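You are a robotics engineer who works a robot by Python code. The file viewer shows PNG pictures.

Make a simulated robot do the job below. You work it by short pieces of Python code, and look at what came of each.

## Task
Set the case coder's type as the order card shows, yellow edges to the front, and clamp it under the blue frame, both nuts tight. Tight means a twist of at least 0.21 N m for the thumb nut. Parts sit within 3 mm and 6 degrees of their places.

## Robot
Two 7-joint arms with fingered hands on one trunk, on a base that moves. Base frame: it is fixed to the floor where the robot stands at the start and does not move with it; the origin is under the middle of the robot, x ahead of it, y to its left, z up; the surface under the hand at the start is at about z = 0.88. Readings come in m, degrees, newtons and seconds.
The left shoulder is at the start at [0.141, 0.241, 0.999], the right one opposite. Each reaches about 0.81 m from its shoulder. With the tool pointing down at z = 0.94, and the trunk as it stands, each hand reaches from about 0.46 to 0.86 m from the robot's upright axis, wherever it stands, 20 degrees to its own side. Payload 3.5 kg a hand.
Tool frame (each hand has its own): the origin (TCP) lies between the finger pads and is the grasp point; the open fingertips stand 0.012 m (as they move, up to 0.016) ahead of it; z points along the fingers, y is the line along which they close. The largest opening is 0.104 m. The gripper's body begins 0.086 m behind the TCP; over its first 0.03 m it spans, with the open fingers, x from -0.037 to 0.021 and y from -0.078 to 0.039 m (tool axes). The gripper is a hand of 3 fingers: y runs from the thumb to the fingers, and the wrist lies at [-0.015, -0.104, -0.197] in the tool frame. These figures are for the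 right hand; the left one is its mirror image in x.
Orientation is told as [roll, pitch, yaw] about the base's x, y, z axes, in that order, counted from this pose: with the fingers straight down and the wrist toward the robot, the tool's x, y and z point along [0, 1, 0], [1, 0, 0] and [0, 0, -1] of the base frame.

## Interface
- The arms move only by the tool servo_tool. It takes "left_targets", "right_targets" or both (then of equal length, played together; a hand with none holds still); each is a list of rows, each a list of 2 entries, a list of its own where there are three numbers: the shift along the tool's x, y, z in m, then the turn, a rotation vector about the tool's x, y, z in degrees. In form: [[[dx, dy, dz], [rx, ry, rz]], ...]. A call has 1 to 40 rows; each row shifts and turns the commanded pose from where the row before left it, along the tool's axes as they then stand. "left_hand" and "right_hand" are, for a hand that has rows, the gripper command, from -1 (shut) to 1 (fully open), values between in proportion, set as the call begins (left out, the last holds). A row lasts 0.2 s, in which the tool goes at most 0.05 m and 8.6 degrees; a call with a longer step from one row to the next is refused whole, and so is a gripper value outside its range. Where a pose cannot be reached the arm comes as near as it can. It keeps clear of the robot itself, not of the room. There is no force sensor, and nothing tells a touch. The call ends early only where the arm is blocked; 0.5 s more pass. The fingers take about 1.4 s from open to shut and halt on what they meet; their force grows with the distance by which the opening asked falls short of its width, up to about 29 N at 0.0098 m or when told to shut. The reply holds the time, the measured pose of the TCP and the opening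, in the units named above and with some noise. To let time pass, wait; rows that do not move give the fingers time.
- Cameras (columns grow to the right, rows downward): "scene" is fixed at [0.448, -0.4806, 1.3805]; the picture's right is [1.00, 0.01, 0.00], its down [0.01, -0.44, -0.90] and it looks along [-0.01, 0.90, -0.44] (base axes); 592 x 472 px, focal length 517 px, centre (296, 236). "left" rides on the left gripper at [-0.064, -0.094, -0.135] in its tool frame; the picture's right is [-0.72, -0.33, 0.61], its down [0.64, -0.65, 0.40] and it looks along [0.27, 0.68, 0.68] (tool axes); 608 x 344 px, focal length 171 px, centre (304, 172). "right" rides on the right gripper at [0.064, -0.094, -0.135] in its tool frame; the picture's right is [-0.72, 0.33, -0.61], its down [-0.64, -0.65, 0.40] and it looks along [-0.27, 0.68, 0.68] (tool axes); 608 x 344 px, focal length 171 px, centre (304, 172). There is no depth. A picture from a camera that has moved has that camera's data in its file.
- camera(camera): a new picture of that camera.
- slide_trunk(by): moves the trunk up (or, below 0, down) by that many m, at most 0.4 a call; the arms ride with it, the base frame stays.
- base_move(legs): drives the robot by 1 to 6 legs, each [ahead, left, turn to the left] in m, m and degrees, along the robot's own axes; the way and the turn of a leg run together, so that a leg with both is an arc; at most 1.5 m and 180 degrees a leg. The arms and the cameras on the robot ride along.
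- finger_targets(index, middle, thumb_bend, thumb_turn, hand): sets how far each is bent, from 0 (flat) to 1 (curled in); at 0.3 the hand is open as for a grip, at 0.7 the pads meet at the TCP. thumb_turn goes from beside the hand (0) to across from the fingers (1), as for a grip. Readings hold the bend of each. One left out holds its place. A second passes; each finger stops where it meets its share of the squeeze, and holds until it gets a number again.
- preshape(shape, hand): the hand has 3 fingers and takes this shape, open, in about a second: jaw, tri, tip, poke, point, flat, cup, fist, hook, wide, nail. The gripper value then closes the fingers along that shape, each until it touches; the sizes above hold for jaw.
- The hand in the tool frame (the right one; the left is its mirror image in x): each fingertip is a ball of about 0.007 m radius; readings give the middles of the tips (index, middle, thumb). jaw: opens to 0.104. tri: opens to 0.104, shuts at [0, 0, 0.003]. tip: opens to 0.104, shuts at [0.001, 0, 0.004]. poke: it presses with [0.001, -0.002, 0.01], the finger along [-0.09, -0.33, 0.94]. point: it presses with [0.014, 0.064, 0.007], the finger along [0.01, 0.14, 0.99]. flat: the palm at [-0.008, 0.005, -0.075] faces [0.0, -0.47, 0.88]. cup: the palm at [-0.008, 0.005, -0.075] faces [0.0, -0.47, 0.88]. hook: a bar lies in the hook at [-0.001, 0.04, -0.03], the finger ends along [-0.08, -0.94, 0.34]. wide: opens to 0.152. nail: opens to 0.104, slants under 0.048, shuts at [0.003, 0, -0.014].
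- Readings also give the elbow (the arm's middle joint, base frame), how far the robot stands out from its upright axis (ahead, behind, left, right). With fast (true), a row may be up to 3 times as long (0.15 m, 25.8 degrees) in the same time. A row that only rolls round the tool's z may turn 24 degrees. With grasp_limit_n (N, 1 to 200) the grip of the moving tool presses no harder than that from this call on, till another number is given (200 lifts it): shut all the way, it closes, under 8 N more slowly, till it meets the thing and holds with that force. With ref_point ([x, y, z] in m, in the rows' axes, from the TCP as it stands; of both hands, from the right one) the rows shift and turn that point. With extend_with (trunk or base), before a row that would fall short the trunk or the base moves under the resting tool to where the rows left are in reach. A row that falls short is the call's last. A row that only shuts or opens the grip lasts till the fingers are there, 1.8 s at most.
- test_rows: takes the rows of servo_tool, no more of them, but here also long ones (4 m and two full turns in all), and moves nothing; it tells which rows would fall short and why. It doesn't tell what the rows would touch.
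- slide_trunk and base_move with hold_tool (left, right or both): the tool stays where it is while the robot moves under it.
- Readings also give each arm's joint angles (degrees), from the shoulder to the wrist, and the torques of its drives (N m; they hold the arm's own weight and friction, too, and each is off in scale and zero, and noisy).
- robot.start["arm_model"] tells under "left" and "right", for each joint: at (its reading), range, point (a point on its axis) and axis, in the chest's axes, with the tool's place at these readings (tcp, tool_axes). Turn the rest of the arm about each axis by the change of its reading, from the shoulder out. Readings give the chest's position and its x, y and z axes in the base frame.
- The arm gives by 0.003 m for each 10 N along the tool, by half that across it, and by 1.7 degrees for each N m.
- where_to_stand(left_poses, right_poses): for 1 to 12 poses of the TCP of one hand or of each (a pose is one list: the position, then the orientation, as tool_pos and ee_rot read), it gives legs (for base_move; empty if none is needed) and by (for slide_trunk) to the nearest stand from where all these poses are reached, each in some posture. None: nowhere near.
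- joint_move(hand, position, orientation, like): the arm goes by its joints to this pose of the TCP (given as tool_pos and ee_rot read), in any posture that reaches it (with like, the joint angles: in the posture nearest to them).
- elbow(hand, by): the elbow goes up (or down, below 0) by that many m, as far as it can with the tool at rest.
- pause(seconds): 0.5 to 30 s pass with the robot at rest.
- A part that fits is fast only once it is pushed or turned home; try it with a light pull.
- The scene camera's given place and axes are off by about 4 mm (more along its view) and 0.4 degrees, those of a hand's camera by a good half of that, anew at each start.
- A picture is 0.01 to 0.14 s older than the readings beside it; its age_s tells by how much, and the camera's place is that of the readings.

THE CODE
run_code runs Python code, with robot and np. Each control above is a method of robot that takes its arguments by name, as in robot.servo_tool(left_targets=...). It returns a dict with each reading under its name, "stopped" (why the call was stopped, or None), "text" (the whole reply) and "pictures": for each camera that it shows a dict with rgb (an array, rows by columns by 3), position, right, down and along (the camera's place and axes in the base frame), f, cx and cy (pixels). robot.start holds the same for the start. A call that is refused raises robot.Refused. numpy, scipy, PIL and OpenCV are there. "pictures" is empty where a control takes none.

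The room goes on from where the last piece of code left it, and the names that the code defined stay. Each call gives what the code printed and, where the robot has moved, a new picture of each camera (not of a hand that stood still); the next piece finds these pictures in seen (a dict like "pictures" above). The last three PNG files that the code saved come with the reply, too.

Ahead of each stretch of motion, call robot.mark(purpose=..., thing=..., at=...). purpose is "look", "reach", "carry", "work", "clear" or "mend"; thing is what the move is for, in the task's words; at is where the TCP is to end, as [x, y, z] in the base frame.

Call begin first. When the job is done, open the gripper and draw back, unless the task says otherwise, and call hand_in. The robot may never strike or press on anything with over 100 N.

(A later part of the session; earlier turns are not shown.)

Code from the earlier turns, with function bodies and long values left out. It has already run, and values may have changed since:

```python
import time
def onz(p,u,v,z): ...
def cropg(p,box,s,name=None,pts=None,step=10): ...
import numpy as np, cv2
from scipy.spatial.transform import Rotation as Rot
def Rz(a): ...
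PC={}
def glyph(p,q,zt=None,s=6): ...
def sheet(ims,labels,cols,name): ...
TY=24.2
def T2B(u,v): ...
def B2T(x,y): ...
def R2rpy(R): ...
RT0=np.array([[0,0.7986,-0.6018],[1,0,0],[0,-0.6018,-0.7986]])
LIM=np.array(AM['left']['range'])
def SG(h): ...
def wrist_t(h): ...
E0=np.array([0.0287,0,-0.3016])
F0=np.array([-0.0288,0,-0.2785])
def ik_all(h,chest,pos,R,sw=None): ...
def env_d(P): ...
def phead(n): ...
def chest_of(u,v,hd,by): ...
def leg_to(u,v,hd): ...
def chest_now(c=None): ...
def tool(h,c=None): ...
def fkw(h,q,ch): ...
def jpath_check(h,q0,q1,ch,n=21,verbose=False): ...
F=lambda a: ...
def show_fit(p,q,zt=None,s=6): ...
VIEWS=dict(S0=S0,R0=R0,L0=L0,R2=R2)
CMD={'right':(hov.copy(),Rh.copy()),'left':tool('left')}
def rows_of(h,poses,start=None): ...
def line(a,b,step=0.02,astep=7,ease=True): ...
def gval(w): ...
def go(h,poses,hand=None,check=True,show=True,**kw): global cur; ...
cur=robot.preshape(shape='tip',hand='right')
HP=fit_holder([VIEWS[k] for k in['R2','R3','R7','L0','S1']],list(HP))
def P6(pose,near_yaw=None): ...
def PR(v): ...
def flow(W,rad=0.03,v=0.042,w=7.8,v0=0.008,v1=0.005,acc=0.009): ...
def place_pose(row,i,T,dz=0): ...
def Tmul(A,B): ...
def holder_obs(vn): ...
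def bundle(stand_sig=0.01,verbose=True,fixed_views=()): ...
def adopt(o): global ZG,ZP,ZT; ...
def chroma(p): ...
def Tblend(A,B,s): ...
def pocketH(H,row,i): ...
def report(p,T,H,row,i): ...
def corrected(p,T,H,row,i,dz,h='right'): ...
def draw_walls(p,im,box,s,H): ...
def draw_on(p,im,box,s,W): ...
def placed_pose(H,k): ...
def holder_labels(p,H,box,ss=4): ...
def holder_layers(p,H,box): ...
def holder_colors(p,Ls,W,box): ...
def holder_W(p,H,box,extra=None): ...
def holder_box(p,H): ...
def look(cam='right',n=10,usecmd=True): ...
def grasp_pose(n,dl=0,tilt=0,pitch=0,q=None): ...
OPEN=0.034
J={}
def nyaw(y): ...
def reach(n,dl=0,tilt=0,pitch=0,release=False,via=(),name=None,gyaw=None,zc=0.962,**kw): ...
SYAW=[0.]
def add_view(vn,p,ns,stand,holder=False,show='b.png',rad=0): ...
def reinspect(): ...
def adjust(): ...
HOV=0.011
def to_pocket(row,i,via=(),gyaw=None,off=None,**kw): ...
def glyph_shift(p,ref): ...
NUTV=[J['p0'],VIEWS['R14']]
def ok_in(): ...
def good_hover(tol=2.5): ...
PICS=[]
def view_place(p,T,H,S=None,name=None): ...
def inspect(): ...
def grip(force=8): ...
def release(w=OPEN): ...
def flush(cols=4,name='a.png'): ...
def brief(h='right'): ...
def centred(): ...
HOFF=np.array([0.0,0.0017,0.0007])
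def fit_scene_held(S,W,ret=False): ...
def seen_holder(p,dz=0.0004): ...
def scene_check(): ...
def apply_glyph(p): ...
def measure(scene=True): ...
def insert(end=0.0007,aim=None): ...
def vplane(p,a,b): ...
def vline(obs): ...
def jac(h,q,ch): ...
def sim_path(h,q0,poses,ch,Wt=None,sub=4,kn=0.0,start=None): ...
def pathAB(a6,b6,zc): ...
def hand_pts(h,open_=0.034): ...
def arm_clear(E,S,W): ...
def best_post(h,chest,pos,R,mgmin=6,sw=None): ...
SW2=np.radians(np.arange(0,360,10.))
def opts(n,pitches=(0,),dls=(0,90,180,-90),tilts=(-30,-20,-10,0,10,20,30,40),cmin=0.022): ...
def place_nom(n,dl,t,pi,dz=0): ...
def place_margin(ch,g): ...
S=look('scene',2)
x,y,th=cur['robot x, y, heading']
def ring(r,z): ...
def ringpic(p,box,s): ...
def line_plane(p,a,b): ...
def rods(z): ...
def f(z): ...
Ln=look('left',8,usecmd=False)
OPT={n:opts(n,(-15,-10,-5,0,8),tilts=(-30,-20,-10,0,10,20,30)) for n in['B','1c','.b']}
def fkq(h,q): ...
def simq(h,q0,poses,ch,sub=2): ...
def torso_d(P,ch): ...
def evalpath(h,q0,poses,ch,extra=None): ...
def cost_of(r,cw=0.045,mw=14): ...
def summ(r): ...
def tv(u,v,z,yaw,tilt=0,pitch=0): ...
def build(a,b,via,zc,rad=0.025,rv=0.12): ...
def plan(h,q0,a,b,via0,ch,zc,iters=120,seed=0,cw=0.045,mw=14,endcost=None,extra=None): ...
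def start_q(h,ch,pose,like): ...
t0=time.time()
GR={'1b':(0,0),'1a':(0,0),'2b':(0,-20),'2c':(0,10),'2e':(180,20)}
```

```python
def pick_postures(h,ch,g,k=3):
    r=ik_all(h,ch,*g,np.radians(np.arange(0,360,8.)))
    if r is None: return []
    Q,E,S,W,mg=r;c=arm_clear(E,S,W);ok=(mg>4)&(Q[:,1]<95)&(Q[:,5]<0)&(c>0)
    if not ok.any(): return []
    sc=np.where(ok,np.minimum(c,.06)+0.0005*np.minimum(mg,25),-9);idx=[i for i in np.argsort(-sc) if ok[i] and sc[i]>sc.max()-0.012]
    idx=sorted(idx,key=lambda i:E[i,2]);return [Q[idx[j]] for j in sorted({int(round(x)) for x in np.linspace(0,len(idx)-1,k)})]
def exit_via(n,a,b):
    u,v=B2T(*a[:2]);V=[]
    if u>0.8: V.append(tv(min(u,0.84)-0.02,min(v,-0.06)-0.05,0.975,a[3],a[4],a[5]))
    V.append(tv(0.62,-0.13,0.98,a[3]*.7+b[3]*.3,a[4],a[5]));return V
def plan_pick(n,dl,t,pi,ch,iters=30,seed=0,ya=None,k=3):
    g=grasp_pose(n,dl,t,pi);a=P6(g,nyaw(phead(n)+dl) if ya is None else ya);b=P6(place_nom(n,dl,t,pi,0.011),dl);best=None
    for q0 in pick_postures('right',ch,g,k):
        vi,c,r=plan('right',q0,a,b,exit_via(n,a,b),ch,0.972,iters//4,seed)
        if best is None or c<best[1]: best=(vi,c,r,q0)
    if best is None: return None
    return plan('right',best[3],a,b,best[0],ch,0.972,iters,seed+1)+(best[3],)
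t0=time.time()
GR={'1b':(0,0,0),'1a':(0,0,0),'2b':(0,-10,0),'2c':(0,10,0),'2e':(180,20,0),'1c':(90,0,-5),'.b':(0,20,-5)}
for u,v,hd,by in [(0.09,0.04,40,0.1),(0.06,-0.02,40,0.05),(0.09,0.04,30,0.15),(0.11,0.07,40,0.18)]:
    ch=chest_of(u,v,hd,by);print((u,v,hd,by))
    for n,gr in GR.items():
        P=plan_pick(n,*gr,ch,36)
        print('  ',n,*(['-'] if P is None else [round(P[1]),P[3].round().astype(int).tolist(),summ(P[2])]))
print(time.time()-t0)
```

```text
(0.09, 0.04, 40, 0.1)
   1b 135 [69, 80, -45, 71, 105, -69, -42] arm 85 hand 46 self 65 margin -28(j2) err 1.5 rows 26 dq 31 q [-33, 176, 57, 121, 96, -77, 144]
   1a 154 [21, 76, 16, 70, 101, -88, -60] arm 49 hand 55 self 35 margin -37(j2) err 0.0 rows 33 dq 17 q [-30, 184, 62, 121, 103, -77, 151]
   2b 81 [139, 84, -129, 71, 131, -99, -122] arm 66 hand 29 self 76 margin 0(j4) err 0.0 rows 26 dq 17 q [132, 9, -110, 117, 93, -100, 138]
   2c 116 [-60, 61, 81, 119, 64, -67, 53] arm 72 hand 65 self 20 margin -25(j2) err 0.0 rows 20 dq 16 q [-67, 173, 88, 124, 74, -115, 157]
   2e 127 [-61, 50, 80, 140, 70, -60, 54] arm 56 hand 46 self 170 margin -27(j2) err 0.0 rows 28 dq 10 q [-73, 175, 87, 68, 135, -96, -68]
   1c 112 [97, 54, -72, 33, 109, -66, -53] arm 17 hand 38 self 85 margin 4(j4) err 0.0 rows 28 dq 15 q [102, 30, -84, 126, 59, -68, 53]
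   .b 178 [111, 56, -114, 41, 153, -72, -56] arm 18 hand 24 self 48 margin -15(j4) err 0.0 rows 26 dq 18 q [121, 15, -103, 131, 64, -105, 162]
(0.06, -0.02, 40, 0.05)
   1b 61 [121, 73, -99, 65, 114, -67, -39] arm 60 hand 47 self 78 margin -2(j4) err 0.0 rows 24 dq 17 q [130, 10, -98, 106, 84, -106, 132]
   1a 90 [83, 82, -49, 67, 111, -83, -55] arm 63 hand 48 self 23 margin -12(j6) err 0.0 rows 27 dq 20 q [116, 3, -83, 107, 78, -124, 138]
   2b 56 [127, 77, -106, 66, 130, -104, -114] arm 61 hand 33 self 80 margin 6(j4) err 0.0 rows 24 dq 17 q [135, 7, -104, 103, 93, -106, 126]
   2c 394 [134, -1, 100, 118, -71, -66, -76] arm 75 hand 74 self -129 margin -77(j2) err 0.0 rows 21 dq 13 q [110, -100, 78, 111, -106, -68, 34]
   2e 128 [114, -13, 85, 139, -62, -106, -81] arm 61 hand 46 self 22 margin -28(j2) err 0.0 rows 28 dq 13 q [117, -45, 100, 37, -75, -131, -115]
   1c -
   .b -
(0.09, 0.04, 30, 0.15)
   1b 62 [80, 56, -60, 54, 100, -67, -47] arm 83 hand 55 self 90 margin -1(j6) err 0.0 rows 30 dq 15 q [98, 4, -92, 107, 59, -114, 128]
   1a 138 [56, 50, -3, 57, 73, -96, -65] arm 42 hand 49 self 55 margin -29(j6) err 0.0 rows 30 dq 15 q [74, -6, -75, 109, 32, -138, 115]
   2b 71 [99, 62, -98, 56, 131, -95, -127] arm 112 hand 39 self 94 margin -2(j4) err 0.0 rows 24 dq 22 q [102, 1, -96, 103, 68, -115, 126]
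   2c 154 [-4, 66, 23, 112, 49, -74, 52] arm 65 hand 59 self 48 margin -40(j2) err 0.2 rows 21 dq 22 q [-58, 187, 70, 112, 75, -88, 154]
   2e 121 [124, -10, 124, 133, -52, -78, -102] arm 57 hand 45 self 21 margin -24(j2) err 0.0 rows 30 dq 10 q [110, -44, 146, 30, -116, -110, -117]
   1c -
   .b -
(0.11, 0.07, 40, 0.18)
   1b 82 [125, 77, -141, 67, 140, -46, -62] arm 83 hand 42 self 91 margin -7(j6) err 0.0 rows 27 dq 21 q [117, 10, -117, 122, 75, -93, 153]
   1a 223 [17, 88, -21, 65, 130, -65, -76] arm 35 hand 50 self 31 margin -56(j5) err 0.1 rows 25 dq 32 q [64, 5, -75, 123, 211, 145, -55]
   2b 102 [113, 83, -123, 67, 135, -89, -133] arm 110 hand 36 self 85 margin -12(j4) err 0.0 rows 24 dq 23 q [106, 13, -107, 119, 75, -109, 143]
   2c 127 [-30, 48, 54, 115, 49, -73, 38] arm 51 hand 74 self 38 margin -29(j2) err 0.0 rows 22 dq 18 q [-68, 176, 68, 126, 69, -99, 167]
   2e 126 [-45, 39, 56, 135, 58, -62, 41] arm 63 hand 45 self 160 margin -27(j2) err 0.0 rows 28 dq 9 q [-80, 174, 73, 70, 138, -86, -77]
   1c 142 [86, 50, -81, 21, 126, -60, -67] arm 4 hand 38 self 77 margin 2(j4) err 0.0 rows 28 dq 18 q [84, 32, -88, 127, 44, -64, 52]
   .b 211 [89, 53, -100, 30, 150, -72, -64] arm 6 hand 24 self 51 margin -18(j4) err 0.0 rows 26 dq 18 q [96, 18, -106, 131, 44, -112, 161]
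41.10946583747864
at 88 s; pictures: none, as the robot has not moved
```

```python
t0=time.time()
GR={'1b':(0,0,0),'1a':(0,0,0),'2b':(0,-10,0),'2c':(0,10,0)}
for u,v,hd,by in [(0.055,-0.01,30,0.1),(0.03,0.0,30,0.05),(0.04,0.0,40,0.12),(0.06,0.02,35,0.18),(0.02,-0.04,35,0.05)]:
    ch=chest_of(u,v,hd,by);print((u,v,hd,by),((ch[0]+ch[1]@[.02,-.2405,0])@Rz(TY)).round(3))
    for n,gr in GR.items():
        P=plan_pick(n,*gr,ch,64,k=4)
        print('  ',n,*(['-'] if P is None else [round(P[1]),P[3].round().astype(int).tolist(),summ(P[2])]))
print(time.time()-t0)
```

```text
(0.055, -0.01, 30, 0.1) [ 0.265 -0.166  1.102]
   1b 28 [109, 49, -102, 44, 126, -62, -51] arm 83 hand 51 self 112 margin 11(j4) err 0.0 rows 29 dq 17 q [133, -6, -114, 94, 88, -85, 127]
   1a 25 [120, 60, -121, 51, 142, -67, -70] arm 100 hand 47 self 85 margin 13(j6) err 0.0 rows 29 dq 16 q [130, -10, -106, 97, 87, -93, 134]
   2b 32 [120, 51, -126, 47, 149, -96, -129] arm 111 hand 43 self 83 margin 10(j4) err 0.0 rows 26 dq 18 q [140, -12, -122, 91, 102, -82, 118]
   2c 147 [-24, 92, 37, 110, 62, -63, 69] arm 125 hand 63 self 32 margin -38(j2) err 0.0 rows 21 dq 17 q [-66, 185, 86, 101, 67, -104, 137]
(0.03, 0.0, 30, 0.05) [ 0.256 -0.147  1.051]
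   1b 23 [109, 46, -78, 34, 108, -76, -51] arm 77 hand 55 self 88 margin 12(j6) err 0.0 rows 25 dq 16 q [129, 3, -98, 97, 81, -101, 122]
   1a 22 [115, 59, -93, 42, 123, -82, -67] arm 102 hand 70 self 51 margin 15(j6) err 0.0 rows 27 dq 12 q [138, -4, -102, 100, 91, -96, 130]
   2b 52 [124, 49, -120, 37, 145, -106, -129] arm 48 hand 40 self 87 margin 4(j6) err 0.0 rows 25 dq 19 q [141, -3, -111, 93, 96, -94, 115]
   2c 136 [44, 86, -15, 106, 65, -74, 58] arm 36 hand 74 self 40 margin -24(j6) err 1.2 rows 21 dq 27 q [104, -3, -74, 104, 54, -124, 125]
(0.04, 0.0, 40, 0.12) [ 0.269 -0.122  1.122]
   1b 45 [95, 64, -78, 46, 113, -66, -52] arm 81 hand 53 self 145 margin 4(j6) err 0.0 rows 27 dq 13 q [109, 16, -96, 107, 67, -109, 128]
   1a 52 [125, 73, -130, 49, 144, -68, -77] arm 103 hand 45 self 112 margin 1(j6) err 0.0 rows 27 dq 17 q [131, 3, -115, 110, 88, -89, 142]
   2b 49 [110, 68, -108, 47, 134, -100, -129] arm 110 hand 39 self 146 margin 5(j4) err 0.0 rows 25 dq 16 q [117, 12, -104, 103, 78, -107, 125]
   2c 110 [-24, 68, 49, 108, 55, -74, 52] arm 60 hand 55 self 87 margin -22(j2) err 0.1 rows 23 dq 19 q [-72, 169, 86, 113, 64, -109, 142]
(0.06, 0.02, 35, 0.18) [ 0.259 -0.134  1.183]
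   1b 44 [101, 51, -124, 35, 154, -55, -69] arm 78 hand 44 self 145 margin 6(j4) err 0.0 rows 26 dq 23 q [116, 3, -118, 102, 75, -86, 136]
   1a 291 [110, 35, 143, 41, -109, -76, -114] arm 127 hand 66 self -41 margin -68(j3) err 0.0 rows 30 dq 12 q [156, -38, 213, 105, -54, 36, -49]
   2b 46 [94, 57, -103, 37, 135, -97, -136] arm 109 hand 37 self 150 margin 8(j4) err 0.0 rows 25 dq 18 q [103, 6, -105, 99, 69, -105, 124]
   2c 85 [0, 58, 23, 105, 43, -74, 46] arm 56 hand 58 self 108 margin -11(j6) err 1.0 rows 21 dq 27 q [72, 4, -78, 108, 28, -122, 120]
(0.02, -0.04, 35, 0.05) [ 0.258 -0.167  1.051]
   1b 33 [106, 49, -68, 36, 100, -77, -48] arm 80 hand 49 self 106 margin 9(j6) err 0.0 rows 29 dq 12 q [126, 4, -97, 92, 77, -104, 119]
   1a 66 [94, 59, -45, 45, 93, -91, -60] arm 60 hand 92 self 54 margin -2(j6) err 0.0 rows 30 dq 15 q [118, -1, -86, 95, 72, -116, 125]
   2b 48 [123, 54, -113, 40, 139, -105, -125] arm 56 hand 41 self 105 margin 5(j6) err 0.0 rows 25 dq 19 q [133, 0, -106, 88, 89, -102, 113]
   2c 133 [-1, 87, 30, 107, 64, -75, 61] arm 66 hand 72 self 40 margin -32(j2) err 0.0 rows 22 dq 18 q [-58, 179, 89, 99, 72, -106, 133]
64.31035733222961
at 88 s; pictures: none, as the robot has not moved
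```

```python
E_=(0.055,-0.01,30,0.1);chE=chest_of(*E_)
g=grasp_pose('1b');a=P6(g,68);q0=start_q('right',chE,g,[109,49,-102,44,126,-62,-51])
pre=tv(0.70,-0.15,1.02,68);r=evalpath('right',q0,build(a,pre,[tv(0.83,-0.10,0.975,68)],0.965),chE);print(summ(r));qpre=r['q']
q=qpre.copy()
for b in np.linspace(0.1,0.4,13)[1:]:
    p_,R_=PR(pre);q=simq('right',q,[(p_+[0,0,b-0.1],R_)],chest_of(*E_[:3],b))[0][-1,:7]
print('posture before the slide',q.round())
chA=chest_now();pA,RA=fkw('right',q,chA)[:2];print(P6((pA,RA)),pA@Rz(TY))
up=(CMD['right'][0]+[0,0,0.085],CMD['right'][1]);qup=simq('right',cur['right_joint angles'],line(CMD['right'],up),chA)[0][-1,:7]
print(jpath_check('right',qup,q,chA,11,True));QJ=q
```

```text
arm 83 hand 55 self 321 margin 29(j4) err 0.0 rows 10 dq 13 q [132, 85, -99, 95, 111, -76, -27]
posture before the slide [ 119.   71. -106.   77.  116.  -71.  -34.]
[ 0.5872  0.3664  1.32   65.1564 -0.0157 -0.017 ] [0.6858 0.0935 1.32  ]
[[0.419 0.25  1.008 0.194 0.128]
 [0.433 0.304 1.013 0.186 0.134]
 [0.45  0.329 1.016 0.177 0.157]
 [0.476 0.328 1.02  0.159 0.193]
 [0.513 0.308 1.032 0.134 0.239]
 [0.555 0.274 1.056 0.11  0.242]
 [0.596 0.235 1.094 0.093 0.22 ]
 [0.63  0.194 1.141 0.088 0.224]
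 [0.655 0.157 1.196 0.093 0.255]
 [0.673 0.124 1.256 0.119 0.299]
 [0.686 0.094 1.32  0.174 0.312]]
(np.float64(0.08759377847469123), np.float64(0.12764938630962075), np.float64(1.0084830459822058))
at 88 s; pictures: none, as the robot has not moved
```

```python
robot.mark(purpose='clear',thing='type L',at=F(up[0]))
go('right',line(CMD['right'],up,0.035))
robot.mark(purpose='reach',thing='type 1',at=F(grasp_pose('1b')[0]))
def jmove(h,pose,like):
    global cur
    cur=robot.joint_move(hand=h,position=F(pose[0]),orientation=F(R2rpy(pose[1])),like=F(like));CMD[h]=(pose[0].copy(),pose[1].copy());brief(h)
def resync():
    for h in CMD: CMD[h]=tool(h)
def drive(u,v,hd,**kw):
    global cur
    cur=robot.base_move(legs=[leg_to(u,v,hd)],**kw);resync();x,y,th=cur['robot x, y, heading'];print('base',B2T(x,y).round(3),round(th-TY,1));brief()
def slide(by,**kw):
    global cur
    cur=robot.slide_trunk(by=by,**kw);resync();c,Rc=chest_now();print('chest',(c@Rz(TY)).round(3),'bow',round(np.degrees(np.arcsin(-Rc[2,0])),1));brief()
jmove('right',(pA,RA),QJ)
drive(*E_[:3])
slide(-0.3)
```

```text
t 89.7 stop None right [0.419 0.249 1.008] err mm [ 0.8 -1.  -0.5] deg [-0.1 -0.1  0.1] w 0.0338 q [-9, 12, -29, 131, -26, -95, 52] elbow [0.181 0.011 1.108]
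t 93.9 stop None right [0.686 0.094 1.32 ] err mm [ 0.2  1.  -0.2] deg [ 0.1 -0.1  0.1] w 0.0338 q [117, 71, -104, 76, 116, -71, -34] elbow [ 0.412 -0.13   1.456]
base [ 0.058 -0.007] 30.2
t 96.4 stop None right [ 0.701 -0.149  1.32 ] err mm [0. 0. 0.] deg [0. 0. 0.] w 0.0338 q [117, 71, -104, 76, 116, -71, -34] elbow [ 0.438 -0.388  1.455]
chest [0.124 0.029 1.107] bow 12.7
t 100.7 stop None right [ 0.702 -0.151  1.02 ] err mm [0. 0. 0.] deg [0. 0. 0.] w 0.0338 q [77, 82, -39, 94, 105, -82, -25] elbow [ 0.465 -0.39   1.095]
at 101 s; pictures: scene, right, left
```

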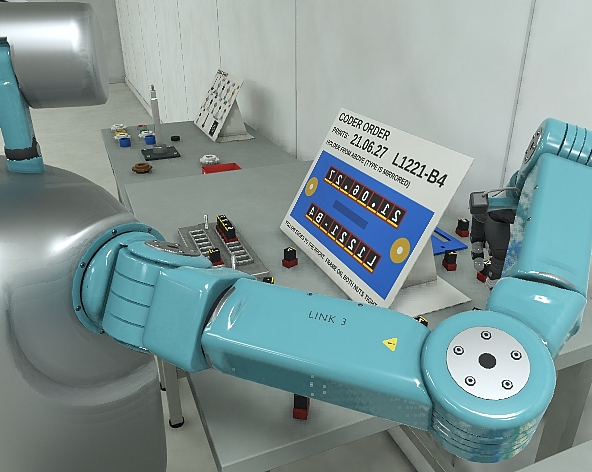

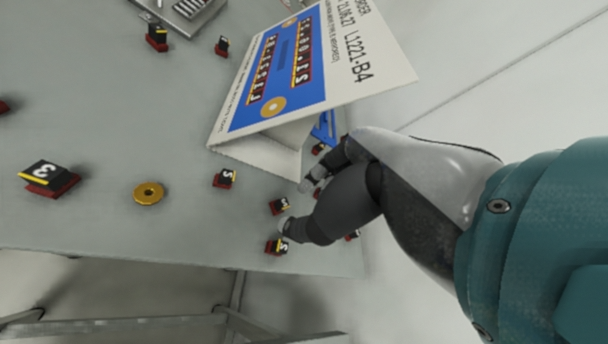

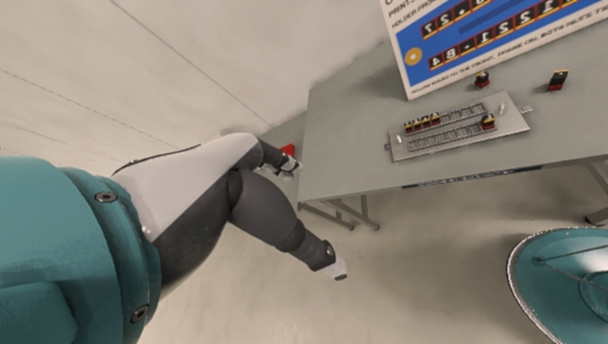

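```python
p=look(usecmd=False);NUTV.append(p);add_view('R20',p,['2b','2c','2e','3'],2,show=None)
chE=chest_now()
def with_elbow(h,dz):
    Q,E,S_,W,mg=ik_all(h,chest_now(),*tool(h),np.radians(np.arange(0,360,1.)));q=np.array(cur[h+'_joint angles'])
    i=np.argmin(np.abs(Q-q).sum(1));z0=E[i,2]
    if dz==0: return Q[i]
    d=1 if (E[(i+1)%360+i//360*360,2]-z0)*dz>0 else -1
    for k in range(150):
        j=(i+d*k)%360+i//360*360
        if (E[j,2]-z0)/dz>=1: break
    return Q[j]
a=P6(CMD['right'],68);b=P6(grasp_pose('1b'),68);pl=P6(place_nom('1b',0,0,0,0.011),0)
for dz in(0,0.08,0.14,0.18):
    q=with_elbow('right',dz);r=evalpath('right',q,build(a,b,[tv(0.81,-0.11,0.985,68)],0.962),chE);print(dz,q.round(),summ(r))
    vi,c,r2=plan('right',r['q'],b,pl,exit_via('1b',b,pl),chE,0.972,120);print('     ',round(c),summ(r2))
```

```text
R20 2b [  0.9  -0.3 -24.4] e 2.5
R20 2c [ 0.1 -0.5  1. ] e 5.9
R20 2e [ 1.3 -1.  -0.6] e 3.2
R20 3 [ 1.9 -0.1  1.9] e 4.9
0 [ 77.  81. -38.  93. 104. -83. -25.] arm 82 hand 56 self 313 margin 26(j4) err 0.0 rows 10 dq 11 q [88, 43, -46, 41, 84, -77, -48]
      61 arm 81 hand 55 self 114 margin -2(j6) err 0.0 rows 26 dq 13 q [103, -1, -85, 93, 58, -114, 117]
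0.08 [-178.   76. -161.   93.  124.  -65.  -34.] arm 81 hand 56 self 305 margin -174(j1) err 0.0 rows 10 dq 11 q [-241, 42, -137, 41, 158, -56, -61]
      491 arm 81 hand 55 self 27 margin -173(j1) err 0.0 rows 28 dq 17 q [-208, -19, -134, 93, 112, -60, 121]
0.14 [-172.   63.  180.   93.  142.  -55.  -45.] arm 80 hand 56 self 300 margin -172(j1) err 0.0 rows 10 dq 11 q [-239, 40, 215, 41, 167, -55, -65]
      490 arm 80 hand 55 self 61 margin -171(j1) err 0.0 rows 33 dq 19 q [-214, -14, 232, 93, 104, -67, 124]
0.18 [-174.   53.  170.   93.  160.  -49.  -57.] arm 79 hand 56 self 294 margin -170(j1) err 0.0 rows 10 dq 11 q [-237, 38, 205, 41, 177, -55, -69]
      616 arm 78 hand 53 self -110 margin -169(j1) err 0.0 rows 35 dq 17 q [-184, -89, 159, 93, 251, -62, 31]
at 101 s; pictures: none, as the robot has not moved
```

```python
for dz in(0.02,0.035,0.05):
    q=with_elbow('right',dz);r=evalpath('right',q,build(a,b,[tv(0.81,-0.11,0.985,68)],0.962),chE);print(dz,q.round(),summ(r))
    vi,c,r2=plan('right',r['q'],b,pl,exit_via('1b',b,pl),chE,0.972,150);print('     ',round(c),summ(r2))
```

```text
0.02 [109.  84. -75.  93. 109. -78. -27.] arm 83 hand 56 self 322 margin 26(j4) err 0.0 rows 10 dq 11 q [99, 47, -78, 41, 108, -68, -49]
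      24 arm 82 hand 47 self 134 margin 13(j6) err 0.0 rows 30 dq 11 q [119, -2, -101, 93, 75, -98, 124]
0.035 [ 142.   84. -112.   93.  113.  -74.  -28.] arm 83 hand 56 self 317 margin 26(j4) err 0.0 rows 10 dq 11 q [111, 46, -110, 41, 134, -60, -54]
      21 arm 82 hand 51 self 108 margin 15(j2) err 0.0 rows 26 dq 14 q [136, -8, -118, 93, 92, -80, 126]
0.05 [ 165.   82. -138.   93.  117.  -71.  -30.] arm 82 hand 56 self 310 margin 6(j1) err 0.0 rows 10 dq 11 q [117, 44, -127, 41, 149, -57, -58]
      37 arm 81 hand 45 self 97 margin 7(j4) err 0.0 rows 23 dq 22 q [139, -10, -121, 93, 95, -76, 126]
at 101 s; pictures: none, as the robot has not moved
```

```python
cur=robot.elbow(hand='right',by=0.03);brief()
def pgo(h,a,b,via,zc,hand=None,iters=120,need=0.03,mgneed=3,endcost=None,cw=0.045,extra=None,dry=False):
    ch=chest_now();q0=cur[h+'_joint angles']
    if len(via) and iters: via,c,r=plan(h,q0,a,b,via,ch,zc,iters,cw=cw,endcost=endcost,extra=extra)
    path=build(a,b,via,zc);r=evalpath(h,q0,path,ch,extra);print('plan:',summ(r),[np.r_[B2T(*x[:2]),x[2:]].round(2).tolist() for x in via])
    if dry: print(robot.test_rows(**{h+'_targets':rows_of(h,path)})['text'].split('\n')[0]);return r
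    if min(r['arm'],r['hand'])<need or r['mg']<mgneed: raise RuntimeError('plan not good enough')
    go(h,path,hand=hand);return r
def reach2(n,via,dl=0,tilt=0,pitch=0,gyaw=None,zc=0.962,hc=None,**kw):
    g=grasp_pose(n,dl,tilt,pitch);gy=nyaw(phead(n)+dl) if gyaw is None else gyaw
    robot.mark(purpose='reach',thing='type '+n[0],at=F(g[0]))
    r=pgo('right',P6(CMD['right'],SYAW[0]),P6(g,gy),via,zc,hand=gval(OPEN),**kw)
    if kw.get('dry'): return r
    J.clear();J.update(n=n,dl=dl,tilt=tilt,pitch=pitch,name='type '+n[0],gyaw=gy);SYAW[0]=gy;inspect()
def to_pocket2(row,i,via,gyaw=None,off=None,zc=0.972,**kw):
    J.update(row=row,i=i);T=J['T'];g=place_pose(row,i,T,HOV);g=(g[0]+Rz(HP['yaw'])@(HOFF if off is None else off),g[1]);gy=J['dl'] if gyaw is None else gyaw
    robot.mark(purpose='carry',thing=J['name'],at=F(place_pose(row,i,T)[0]))
    r=pgo('right',P6(CMD['right'],SYAW[0]),P6(g,gy),via,zc,**kw)
    if kw.get('dry'): return r
    SYAW[0]=gy;measure()
SYAW[0]=68
reach2('1b',[tv(0.81,-0.11,0.985,68)],iters=0)
p=J['p0'];PICS.append(cropg(p,(210,90,370,200),5))
for n in['B','.b','1c','x']: PICS.append(glyph(p,PC[n],s=8)[:,::-1])
flush()
```

```text
t 102.5 stop None right [ 0.702 -0.151  1.02 ] err mm [ 0.   0.  -0.5] deg [-0.1  0.1  0. ] w 0.0338 q [126, 84, -93, 94, 111, -76, -27] elbow [ 0.457 -0.395  1.124]
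plan: arm 83 hand 56 self 320 margin 26(j4) err 0.0 rows 10 dq 11 q [105, 47, -94, 41, 121, -64, -51] [[0.81, -0.11, 0.98, 68.0, 0.0, 0.0]]
t 104.8 stop None right [ 0.85  -0.045  0.912] err mm [ 0.3 -0.4 -0.4] deg [ 0.1 -0.2  0.2] w 0.0338 q [105, 48, -92, 42, 119, -64, -50] elbow [ 0.557 -0.234  1.109]
piece 1b seen - map [ 0.5 -0.8 -0.1] | off grip point [-0.4 -0.8 -0.3] yaw -0.2 e 2.8
at 105 s; pictures: scene, right
```

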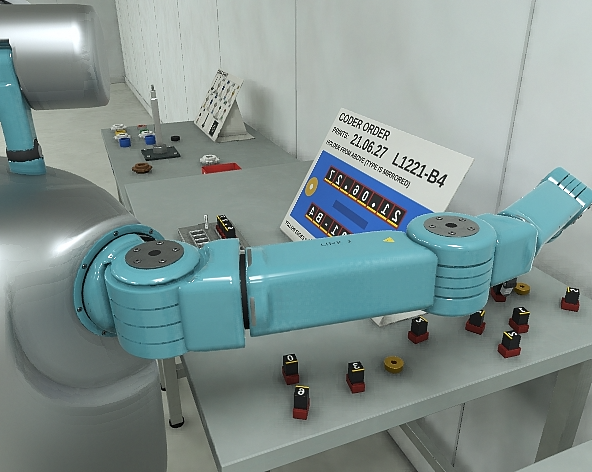

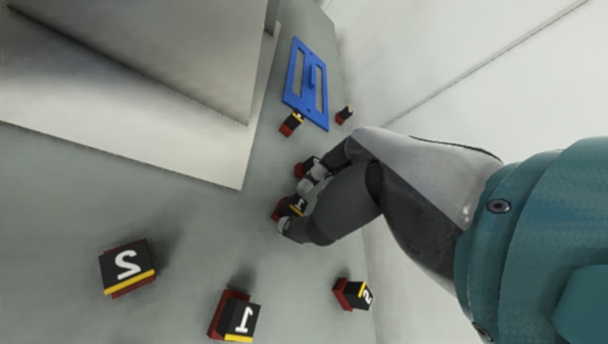

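```python
p=look(n=24);RF=p
add_view('R21',p,['2b','1a','5','.b','x'],2,show=None)
print({n:(B2T(*PC[n][:2]).round(3).tolist(),round(phead(n))) for n in['2b','1a','2c','.b','x','B','1c']})
PICS.extend([show_fit(J['p0'],J['q'],s=5),glyph(J['p0'],J['q'],s=8)[:,::-1],glyph(p,PC['.b'],s=8)[:,::-1],glyph(p,PC['x'],s=8)[:,::-1]]);flush(name='b.png')
cropg(p,(235,20,365,145),8,'a.png')
```

```text
R21 2b [ 1.4 -0.   1. ] e 3.4
R21 1a [ 0.3 -0.8 -0.2] e 8.2
R21 5 [-0.8 -1.3 -1.2] e 7.1
R21 .b [ 0.6 -1.3 -1.2] e 5.9
R21 x [ 0.5 -2.4 -2.7] e 3.6
{'2b': ([0.747, -0.105], 122), '1a': ([0.813, -0.13], 79), '2c': ([0.752, -0.172], -6), '.b': ([0.843, 0.079], 73), 'x': ([0.967, 0.191], -101), 'B': ([0.875, 0.015], -175), '1c': ([0.934, 0.048], -25)}
at 105 s; pictures: b.png, a.png
```

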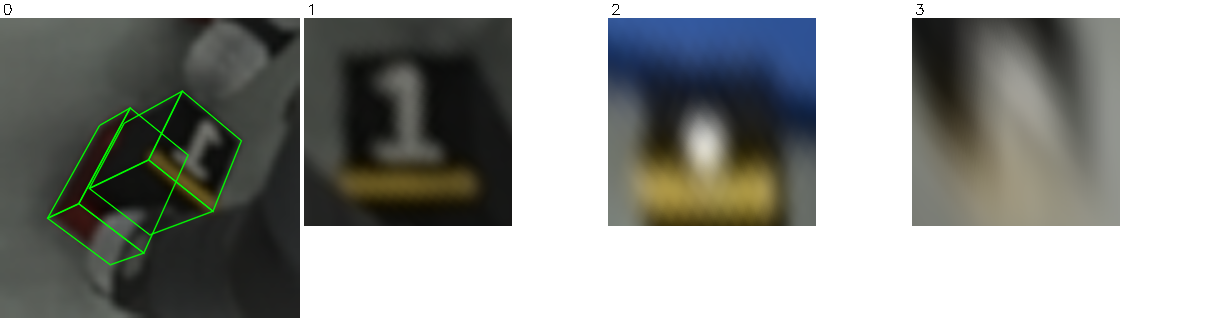

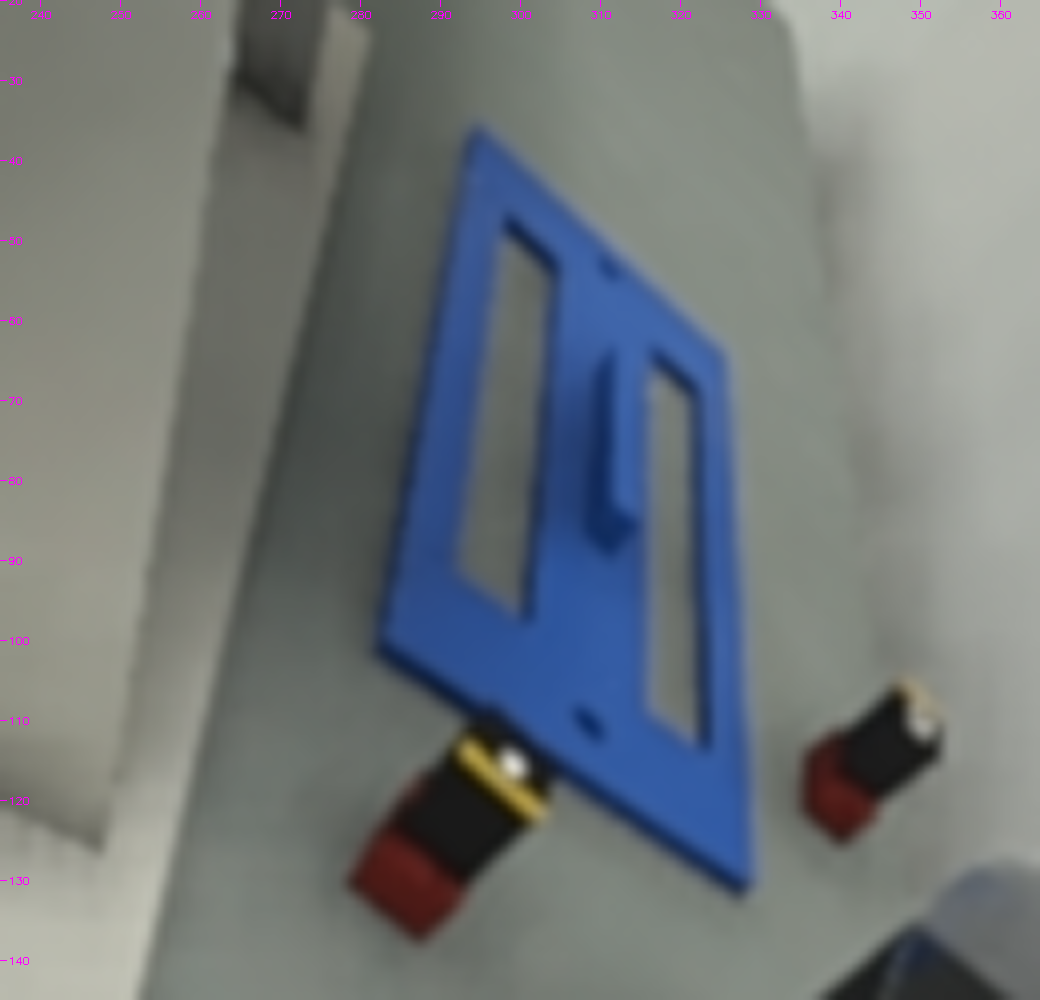

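```python
grip()
a=P6(CMD['right'],68);b=P6(place_nom('1b',0,0,0,0.011),0)
to_pocket2('b',6,exit_via('1b',a,b),iters=200,off=np.array([0,0.0005,0.0004]));flush()
```

```text
width 0.0162 [[-0.0004, 0.0137, 0.0032], [-0.0085, -0.0038, -0.0533], [-0.0001, -0.0134, 0.0025]]
open change [-0.1   0.24  0.12 -0.81 -0.32  0.23] sd [0.06 0.09 0.09 0.27 0.24 0.33] grip pt [-0.3  -1.87  4.81] foot [-0.41 -1.53 29.31] rms 3.2
held change [-0.7   2.64  0.04  0.57  0.15  0.91] sd [0.07 0.1  0.1  0.32 0.27 0.48] grip pt [-1.    1.58  4.86] foot [-1.05  1.68 29.36] rms 3.9
turn in grip [0.6 0.1 0.9]
held grip pt [-0.89  1.35  4.74] foot [-0.83  1.2  29.24]
plan: arm 82 hand 45 self 123 margin 13(j4) err 0.0 rows 27 dq 12 q [122, -3, -103, 93, 77, -97, 124] [[0.81, -0.18, 0.99, 8.51, -4.41, -9.21], [0.62, -0.17, 1.02, -0.35, -1.33, 14.04]]
t 112.4 stop None right [0.473 0.271 0.932] err mm [-0.6  0.2 -2.5] deg [-0.2  0.2 -0.1] w 0.0166 q [118, -2, -100, 94, 74, -100, 124] elbow [0.493 0.014 1.174]
glyph moved (tool mm) [-0.22  0.42  0.  ] match 0.98
holder seen - map: mm [0.63 0.52 1.15] yaw -0.11
foot - pocket (back,left,up) mm [-0.54 -0.02  9.5 ] turn [-0.   0.1  0.1]
scene camera: piece off the prediction, right/down mm [-5.8  5.8] cost 0.32 visible 1.0
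at 112 s; pictures: scene, right, a.png
```

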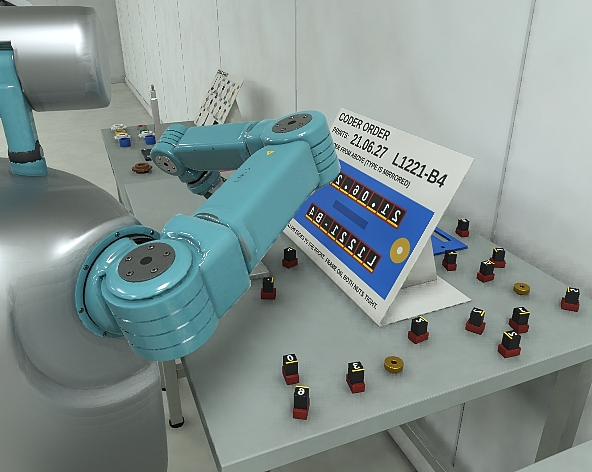

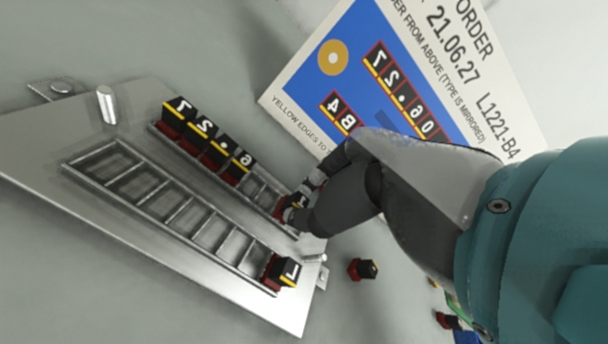

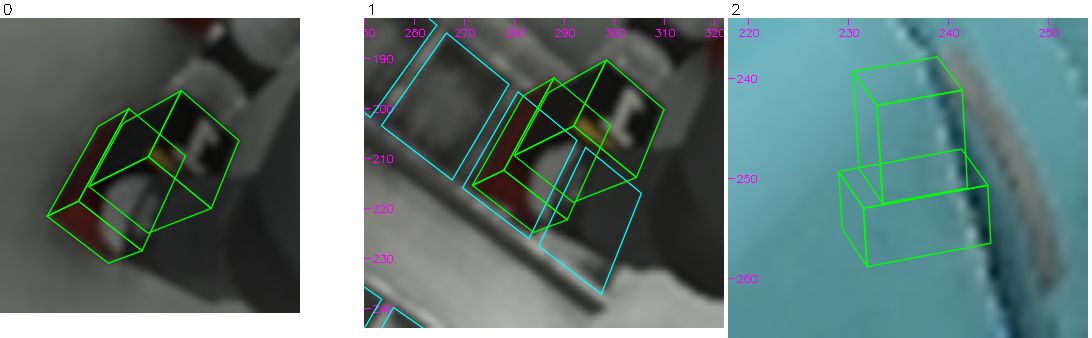

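```python
def measure(scene=False):
    p=look(n=12);apply_glyph(p);T=J['T'];p['occ']=[Tmul((p['tp'],p['tR']),T)[::-1]];H=seen_holder(p);J.update(p=p,H=H);report(p,T,H,J['row'],J['i'])
    view_place(p,T,H)
    if scene: scene_check()
AIM=np.array([0.0004,-0.0002,0])
insert(0.0004)
if ok_in(): release()
flush()
```

```text
t 113.7 stop None right [0.473 0.271 0.923] err mm [-1.4  0.2 -2.1] deg [-0.3 -0.4  0. ] w 0.0166 q [114, -2, -98, 94, 70, -103, 123] elbow [0.498 0.012 1.156]
holder seen - map: mm [-0.11  1.02  0.59] yaw -0.08
foot - pocket (back,left,up) mm [ 1.2  -0.71  0.92] turn [-0.1 -0.2 -0. ]
glyph shift since hover [1.  0.1 0. ]
released: glyph shift [ 0.98 -0.7   0.3 ] top off pocket middle mm [ 0.96 -0.54]
at 115 s; pictures: scene, right, a.png
```

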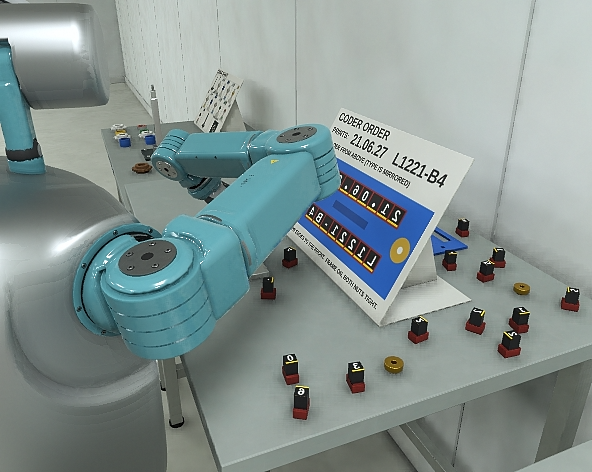

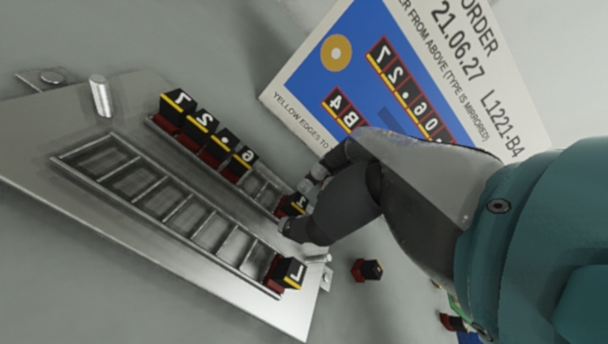

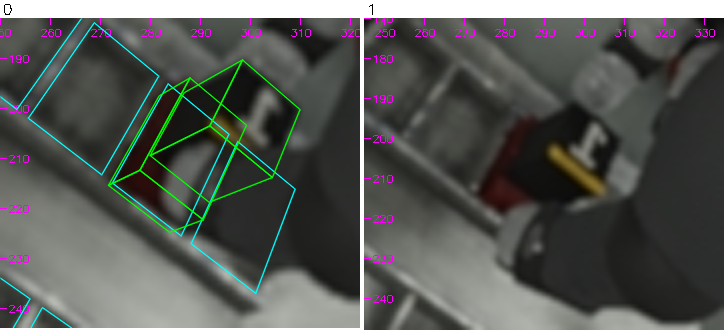

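```python
AIM=np.array([0.0,0.0,0])
_ev=evalpath
def evalpath(h,q0,poses,ch,extra=None):
    r=_ev(h,q0,poses,ch,extra);Rm=Rot.from_matrix([R for p,R in poses]);r['rot']=np.degrees((Rm[:-1].inv()*Rm[1:]).magnitude().sum()-(Rm[0].inv()*Rm[-1]).magnitude()) if len(poses)>1 else 0;return r
def cost_of(r,cw=0.045,mw=12):
    return 2000*max(0,cw-r['arm'])+1500*max(0,cw-r['hand'])+1000*max(0,0.02-r['self'])+2.0*max(0,min(mw,12)-r['mg'])+5000*max(0,r['err']-.002)+0.8*r['n']+0.5*max(0,r['dq']-18)+0.15*r['rot']
def entry_via(n,dl=0,tilt=0,pitch=0,gy=None):
    b=P6(grasp_pose(n,dl,tilt,pitch),nyaw(phead(n)+dl) if gy is None else gy);return exit_via(n,b,P6(CMD['right'],SYAW[0]))[::-1]
fam=lambda r:0.25*max(0,abs(r['q'][2]+112)-12)
reach2('1a',entry_via('1a'),iters=200,endcost=fam)
if centred():
    grip();a=P6(CMD['right'],SYAW[0]);b=P6(place_nom('1a',0,0,0,0.011),0)
    to_pocket2('f',6,exit_via('1a',a,b),iters=250,off=np.array([0,0.0006,0.001]))
flush()
```

```text
plan: arm 109 hand 53 self 123 margin 10(j6) err 0.0 rows 22 dq 17 q [107, 60, -98, 49, 128, -72, -66] [[0.62, -0.12, 1.05, 48.37, -8.91, 8.59], [0.64, -0.23, 0.97, 65.33, -6.48, -2.39]]
t 120.0 stop None right [ 0.813 -0.128  0.913] err mm [-0.1  0.6  0.4] deg [-0.3 -0.1 -0. ] w 0.0352 q [108, 60, -98, 50, 127, -71, -66] elbow [ 0.539 -0.3    1.115]
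piece 1a seen - map [ 1.  -0.5  0. ] | off grip point [-0.8 -0.9 -0. ] yaw 0.0 e 2.9
width 0.0161 [[0.0011, 0.013, 0.0041], [-0.0093, -0.0026, -0.0518], [-0.0004, -0.0156, 0.0032]]
open change [-0.12  0.25  0.13 -0.71 -0.4   0.56] sd [0.06 0.08 0.09 0.22 0.2  0.31] grip pt [-0.71 -1.91  5.12] foot [-0.88 -1.56 29.61] rms 3.3
held change [ 0.09  0.68  0.08 -0.99  0.29 -1.51] sd [0.06 0.09 0.09 0.28 0.23 0.43] grip pt [-0.62 -0.36  5.2 ] foot [-0.65  0.4  29.69] rms 4.2
turn in grip [-1.   0.3 -1.5]
held grip pt [-0.51 -0.62  5.07] foot [-0.43 -0.33 29.57]
plan: arm 137 hand 50 self 85 margin 12(j4) err 0.0 rows 22 dq 17 q [123, -8, -102, 95, 83, -99, 132] [[0.72, -0.16, 0.97, 54.22, 0.0, -0.97], [0.63, -0.12, 1.08, 30.21, 0.61, 4.28]]
t 126.6 stop None right [0.418 0.272 0.932] err mm [-1.6 -0.7 -3.2] deg [-0.3 -0.4  0.1] w 0.0164 q [120, -8, -98, 95, 79, -104, 132] elbow [0.473 0.036 1.179]
glyph moved (tool mm) [ 0.2   0.98 -0.01] match 0.99
holder seen - map: mm [-0.46  1.26  1.02] yaw 0.02
foot - pocket (back,left,up) mm [ 0.65 -0.63  9.86] turn [-0.1 -0.1  0. ]
at 127 s; pictures: scene, right, a.png
```

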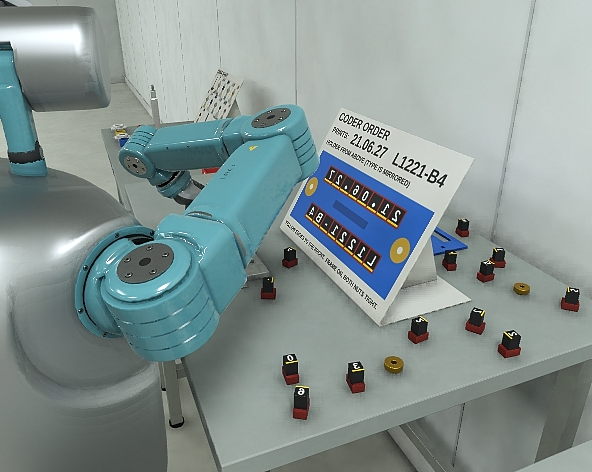

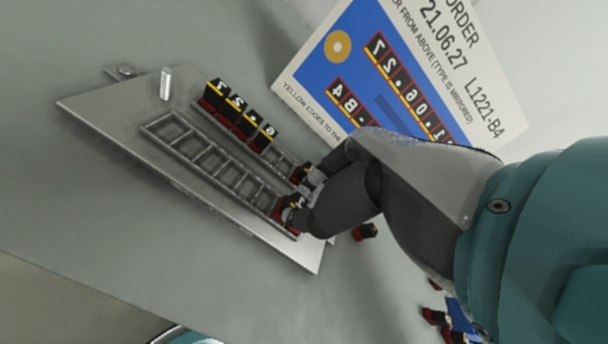

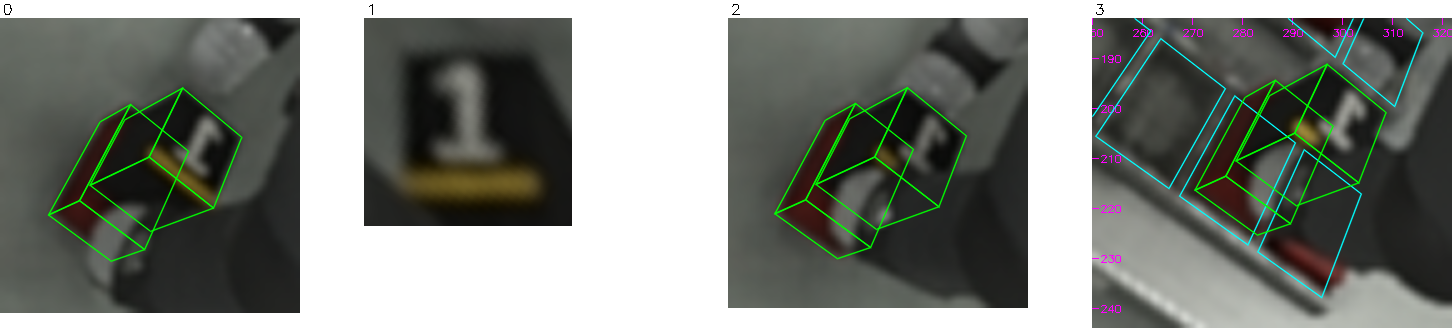

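```python
insert(0.0004,aim=[0.0002,0,0])
if ok_in():
    release(0.032)
    reach2('2b',entry_via('2b',0,-10),tilt=-10,iters=250,endcost=fam)
flush()
```

```text
t 128.1 stop None right [0.419 0.271 0.923] err mm [-0.3 -0.8 -2.1] deg [-0.1 -0.3  0.2] w 0.0169 q [116, -8, -97, 96, 76, -106, 132] elbow [0.477 0.039 1.16 ]
holder seen - map: mm [-0.94  1.25  1.01] yaw -0.04
foot - pocket (back,left,up) mm [ 1.   -0.02  0.8 ] turn [0.  0.  0.1]
glyph shift since hover [0.99 0.1  0.  ]
released: glyph shift [ 0.99  0.7  -0.2 ] top off pocket middle mm [ 2.29 -1.04]
plan: arm 120 hand 40 self 89 margin 7(j6) err 0.0 rows 23 dq 18 q [107, 64, -94, 64, 129, -84, -98] [[0.68, -0.26, 0.89, 108.79, -13.65, 15.63]]
t 134.4 stop None right [ 0.744 -0.105  0.913] err mm [-0.6 -0.8  1. ] deg [-0.1 -0.3  0.1] w 0.0361 q [106, 64, -93, 64, 129, -84, -98] elbow [ 0.525 -0.315  1.111]
piece 2b seen - map [0.9 1.4 0.1] | off grip point [-1.8  0.   0.5] yaw 0.1 e 3.2
at 134 s; pictures: scene, right, a.png
```

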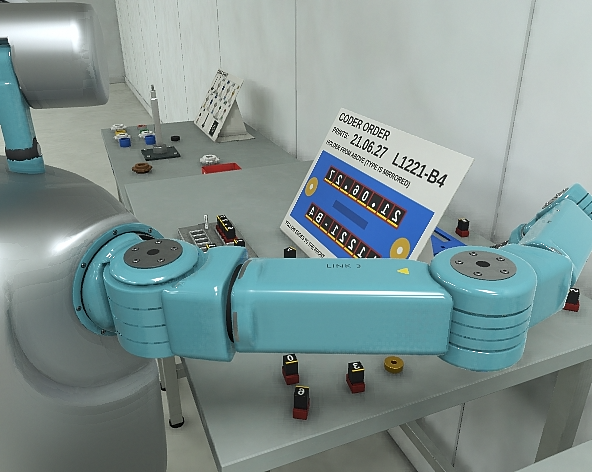

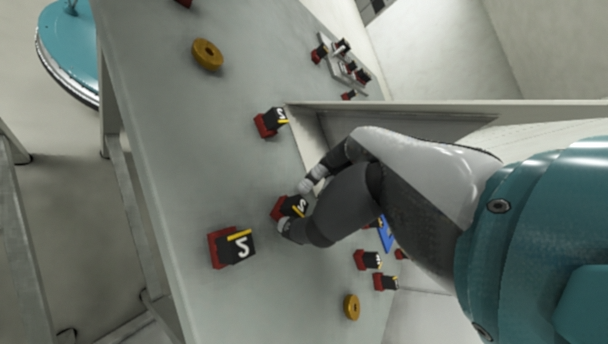

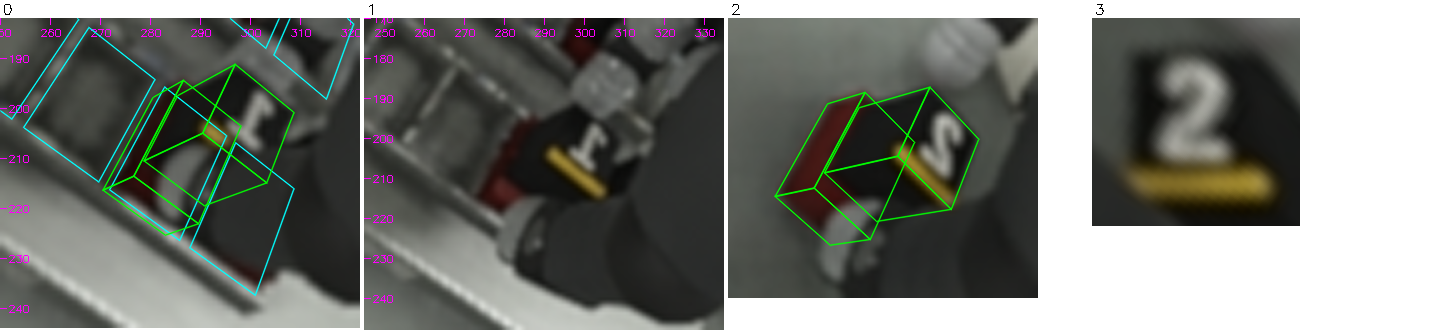

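```python
p=look(n=24);NUTV.append(p);add_view('R22',p,['2c','2e','B','1c'],2,show=None)
PICS.extend([glyph(p,PC['B'],s=8)[:,::-1],glyph(p,PC['1c'],s=8)[:,::-1]])
grip();a=P6(CMD['right'],SYAW[0]);b=P6(place_nom('2b',0,-10,0,0.011),0)
to_pocket2('b',7,exit_via('2b',a,b),iters=300,off=np.array([-0.0003,0.001,0.0012]))
p=J['p'];bx=(170,120,330,290);PICS.append(cropg(p,bx,3));flush()
```

```text
R22 2c [ 0.1  0.8 -1. ] e 3.3
R22 2e [-0.1  1.2  1. ] e 6.6
R22 B [-0.2 -0.1 -6.2] e 4.4
R22 1c [-0.5 -0.5 -3. ] e 4.5
width 0.016 [[0.0008, 0.0124, 0.004], [-0.0074, -0.0031, -0.052], [0.0005, -0.0161, 0.0021]]
open change [-0.16  0.24  0.19 -0.35 -0.5   0.5 ] sd [0.05 0.06 0.07 0.14 0.19 0.26] grip pt [-1.74 -1.03  5.66] foot [ 2.31 -0.81 29.82] rms 4.2
held change [ 0.53  0.22  0.16  0.6  -0.3  -1.48] sd [0.06 0.07 0.09 0.28 0.23 0.47] grip pt [-1.22 -0.84  5.82] foot [ 2.72 -0.97 30.  ] rms 4.5
turn in grip [ 0.6 -0.3 -1.5]
held grip pt [-1.06 -1.08  5.63] foot [ 3.13 -1.26 29.77]
plan: arm 125 hand 35 self 126 margin 12(j6) err 0.0 rows 23 dq 17 q [123, -6, -105, 89, 84, -101, 118] [[0.71, -0.25, 1.07, 91.58, 5.03, 15.22]]
t 141.6 stop None right [0.475 0.251 0.933] err mm [ 0.2  0.4 -2.8] deg [ 0.1 -0.3  0.2] w 0.0148 q [118, -5, -100, 89, 78, -107, 118] elbow [0.488 0.019 1.176]
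glyph moved (tool mm) [ 0.44 -0.36 -0.08] match 0.96
holder seen - map: mm [0.01 0.99 0.71] yaw -0.07
foot - pocket (back,left,up) mm [-0.37  0.48 10.55] turn [-0.  -0.1  0.1]
at 142 s; pictures: scene, right, a.png
```

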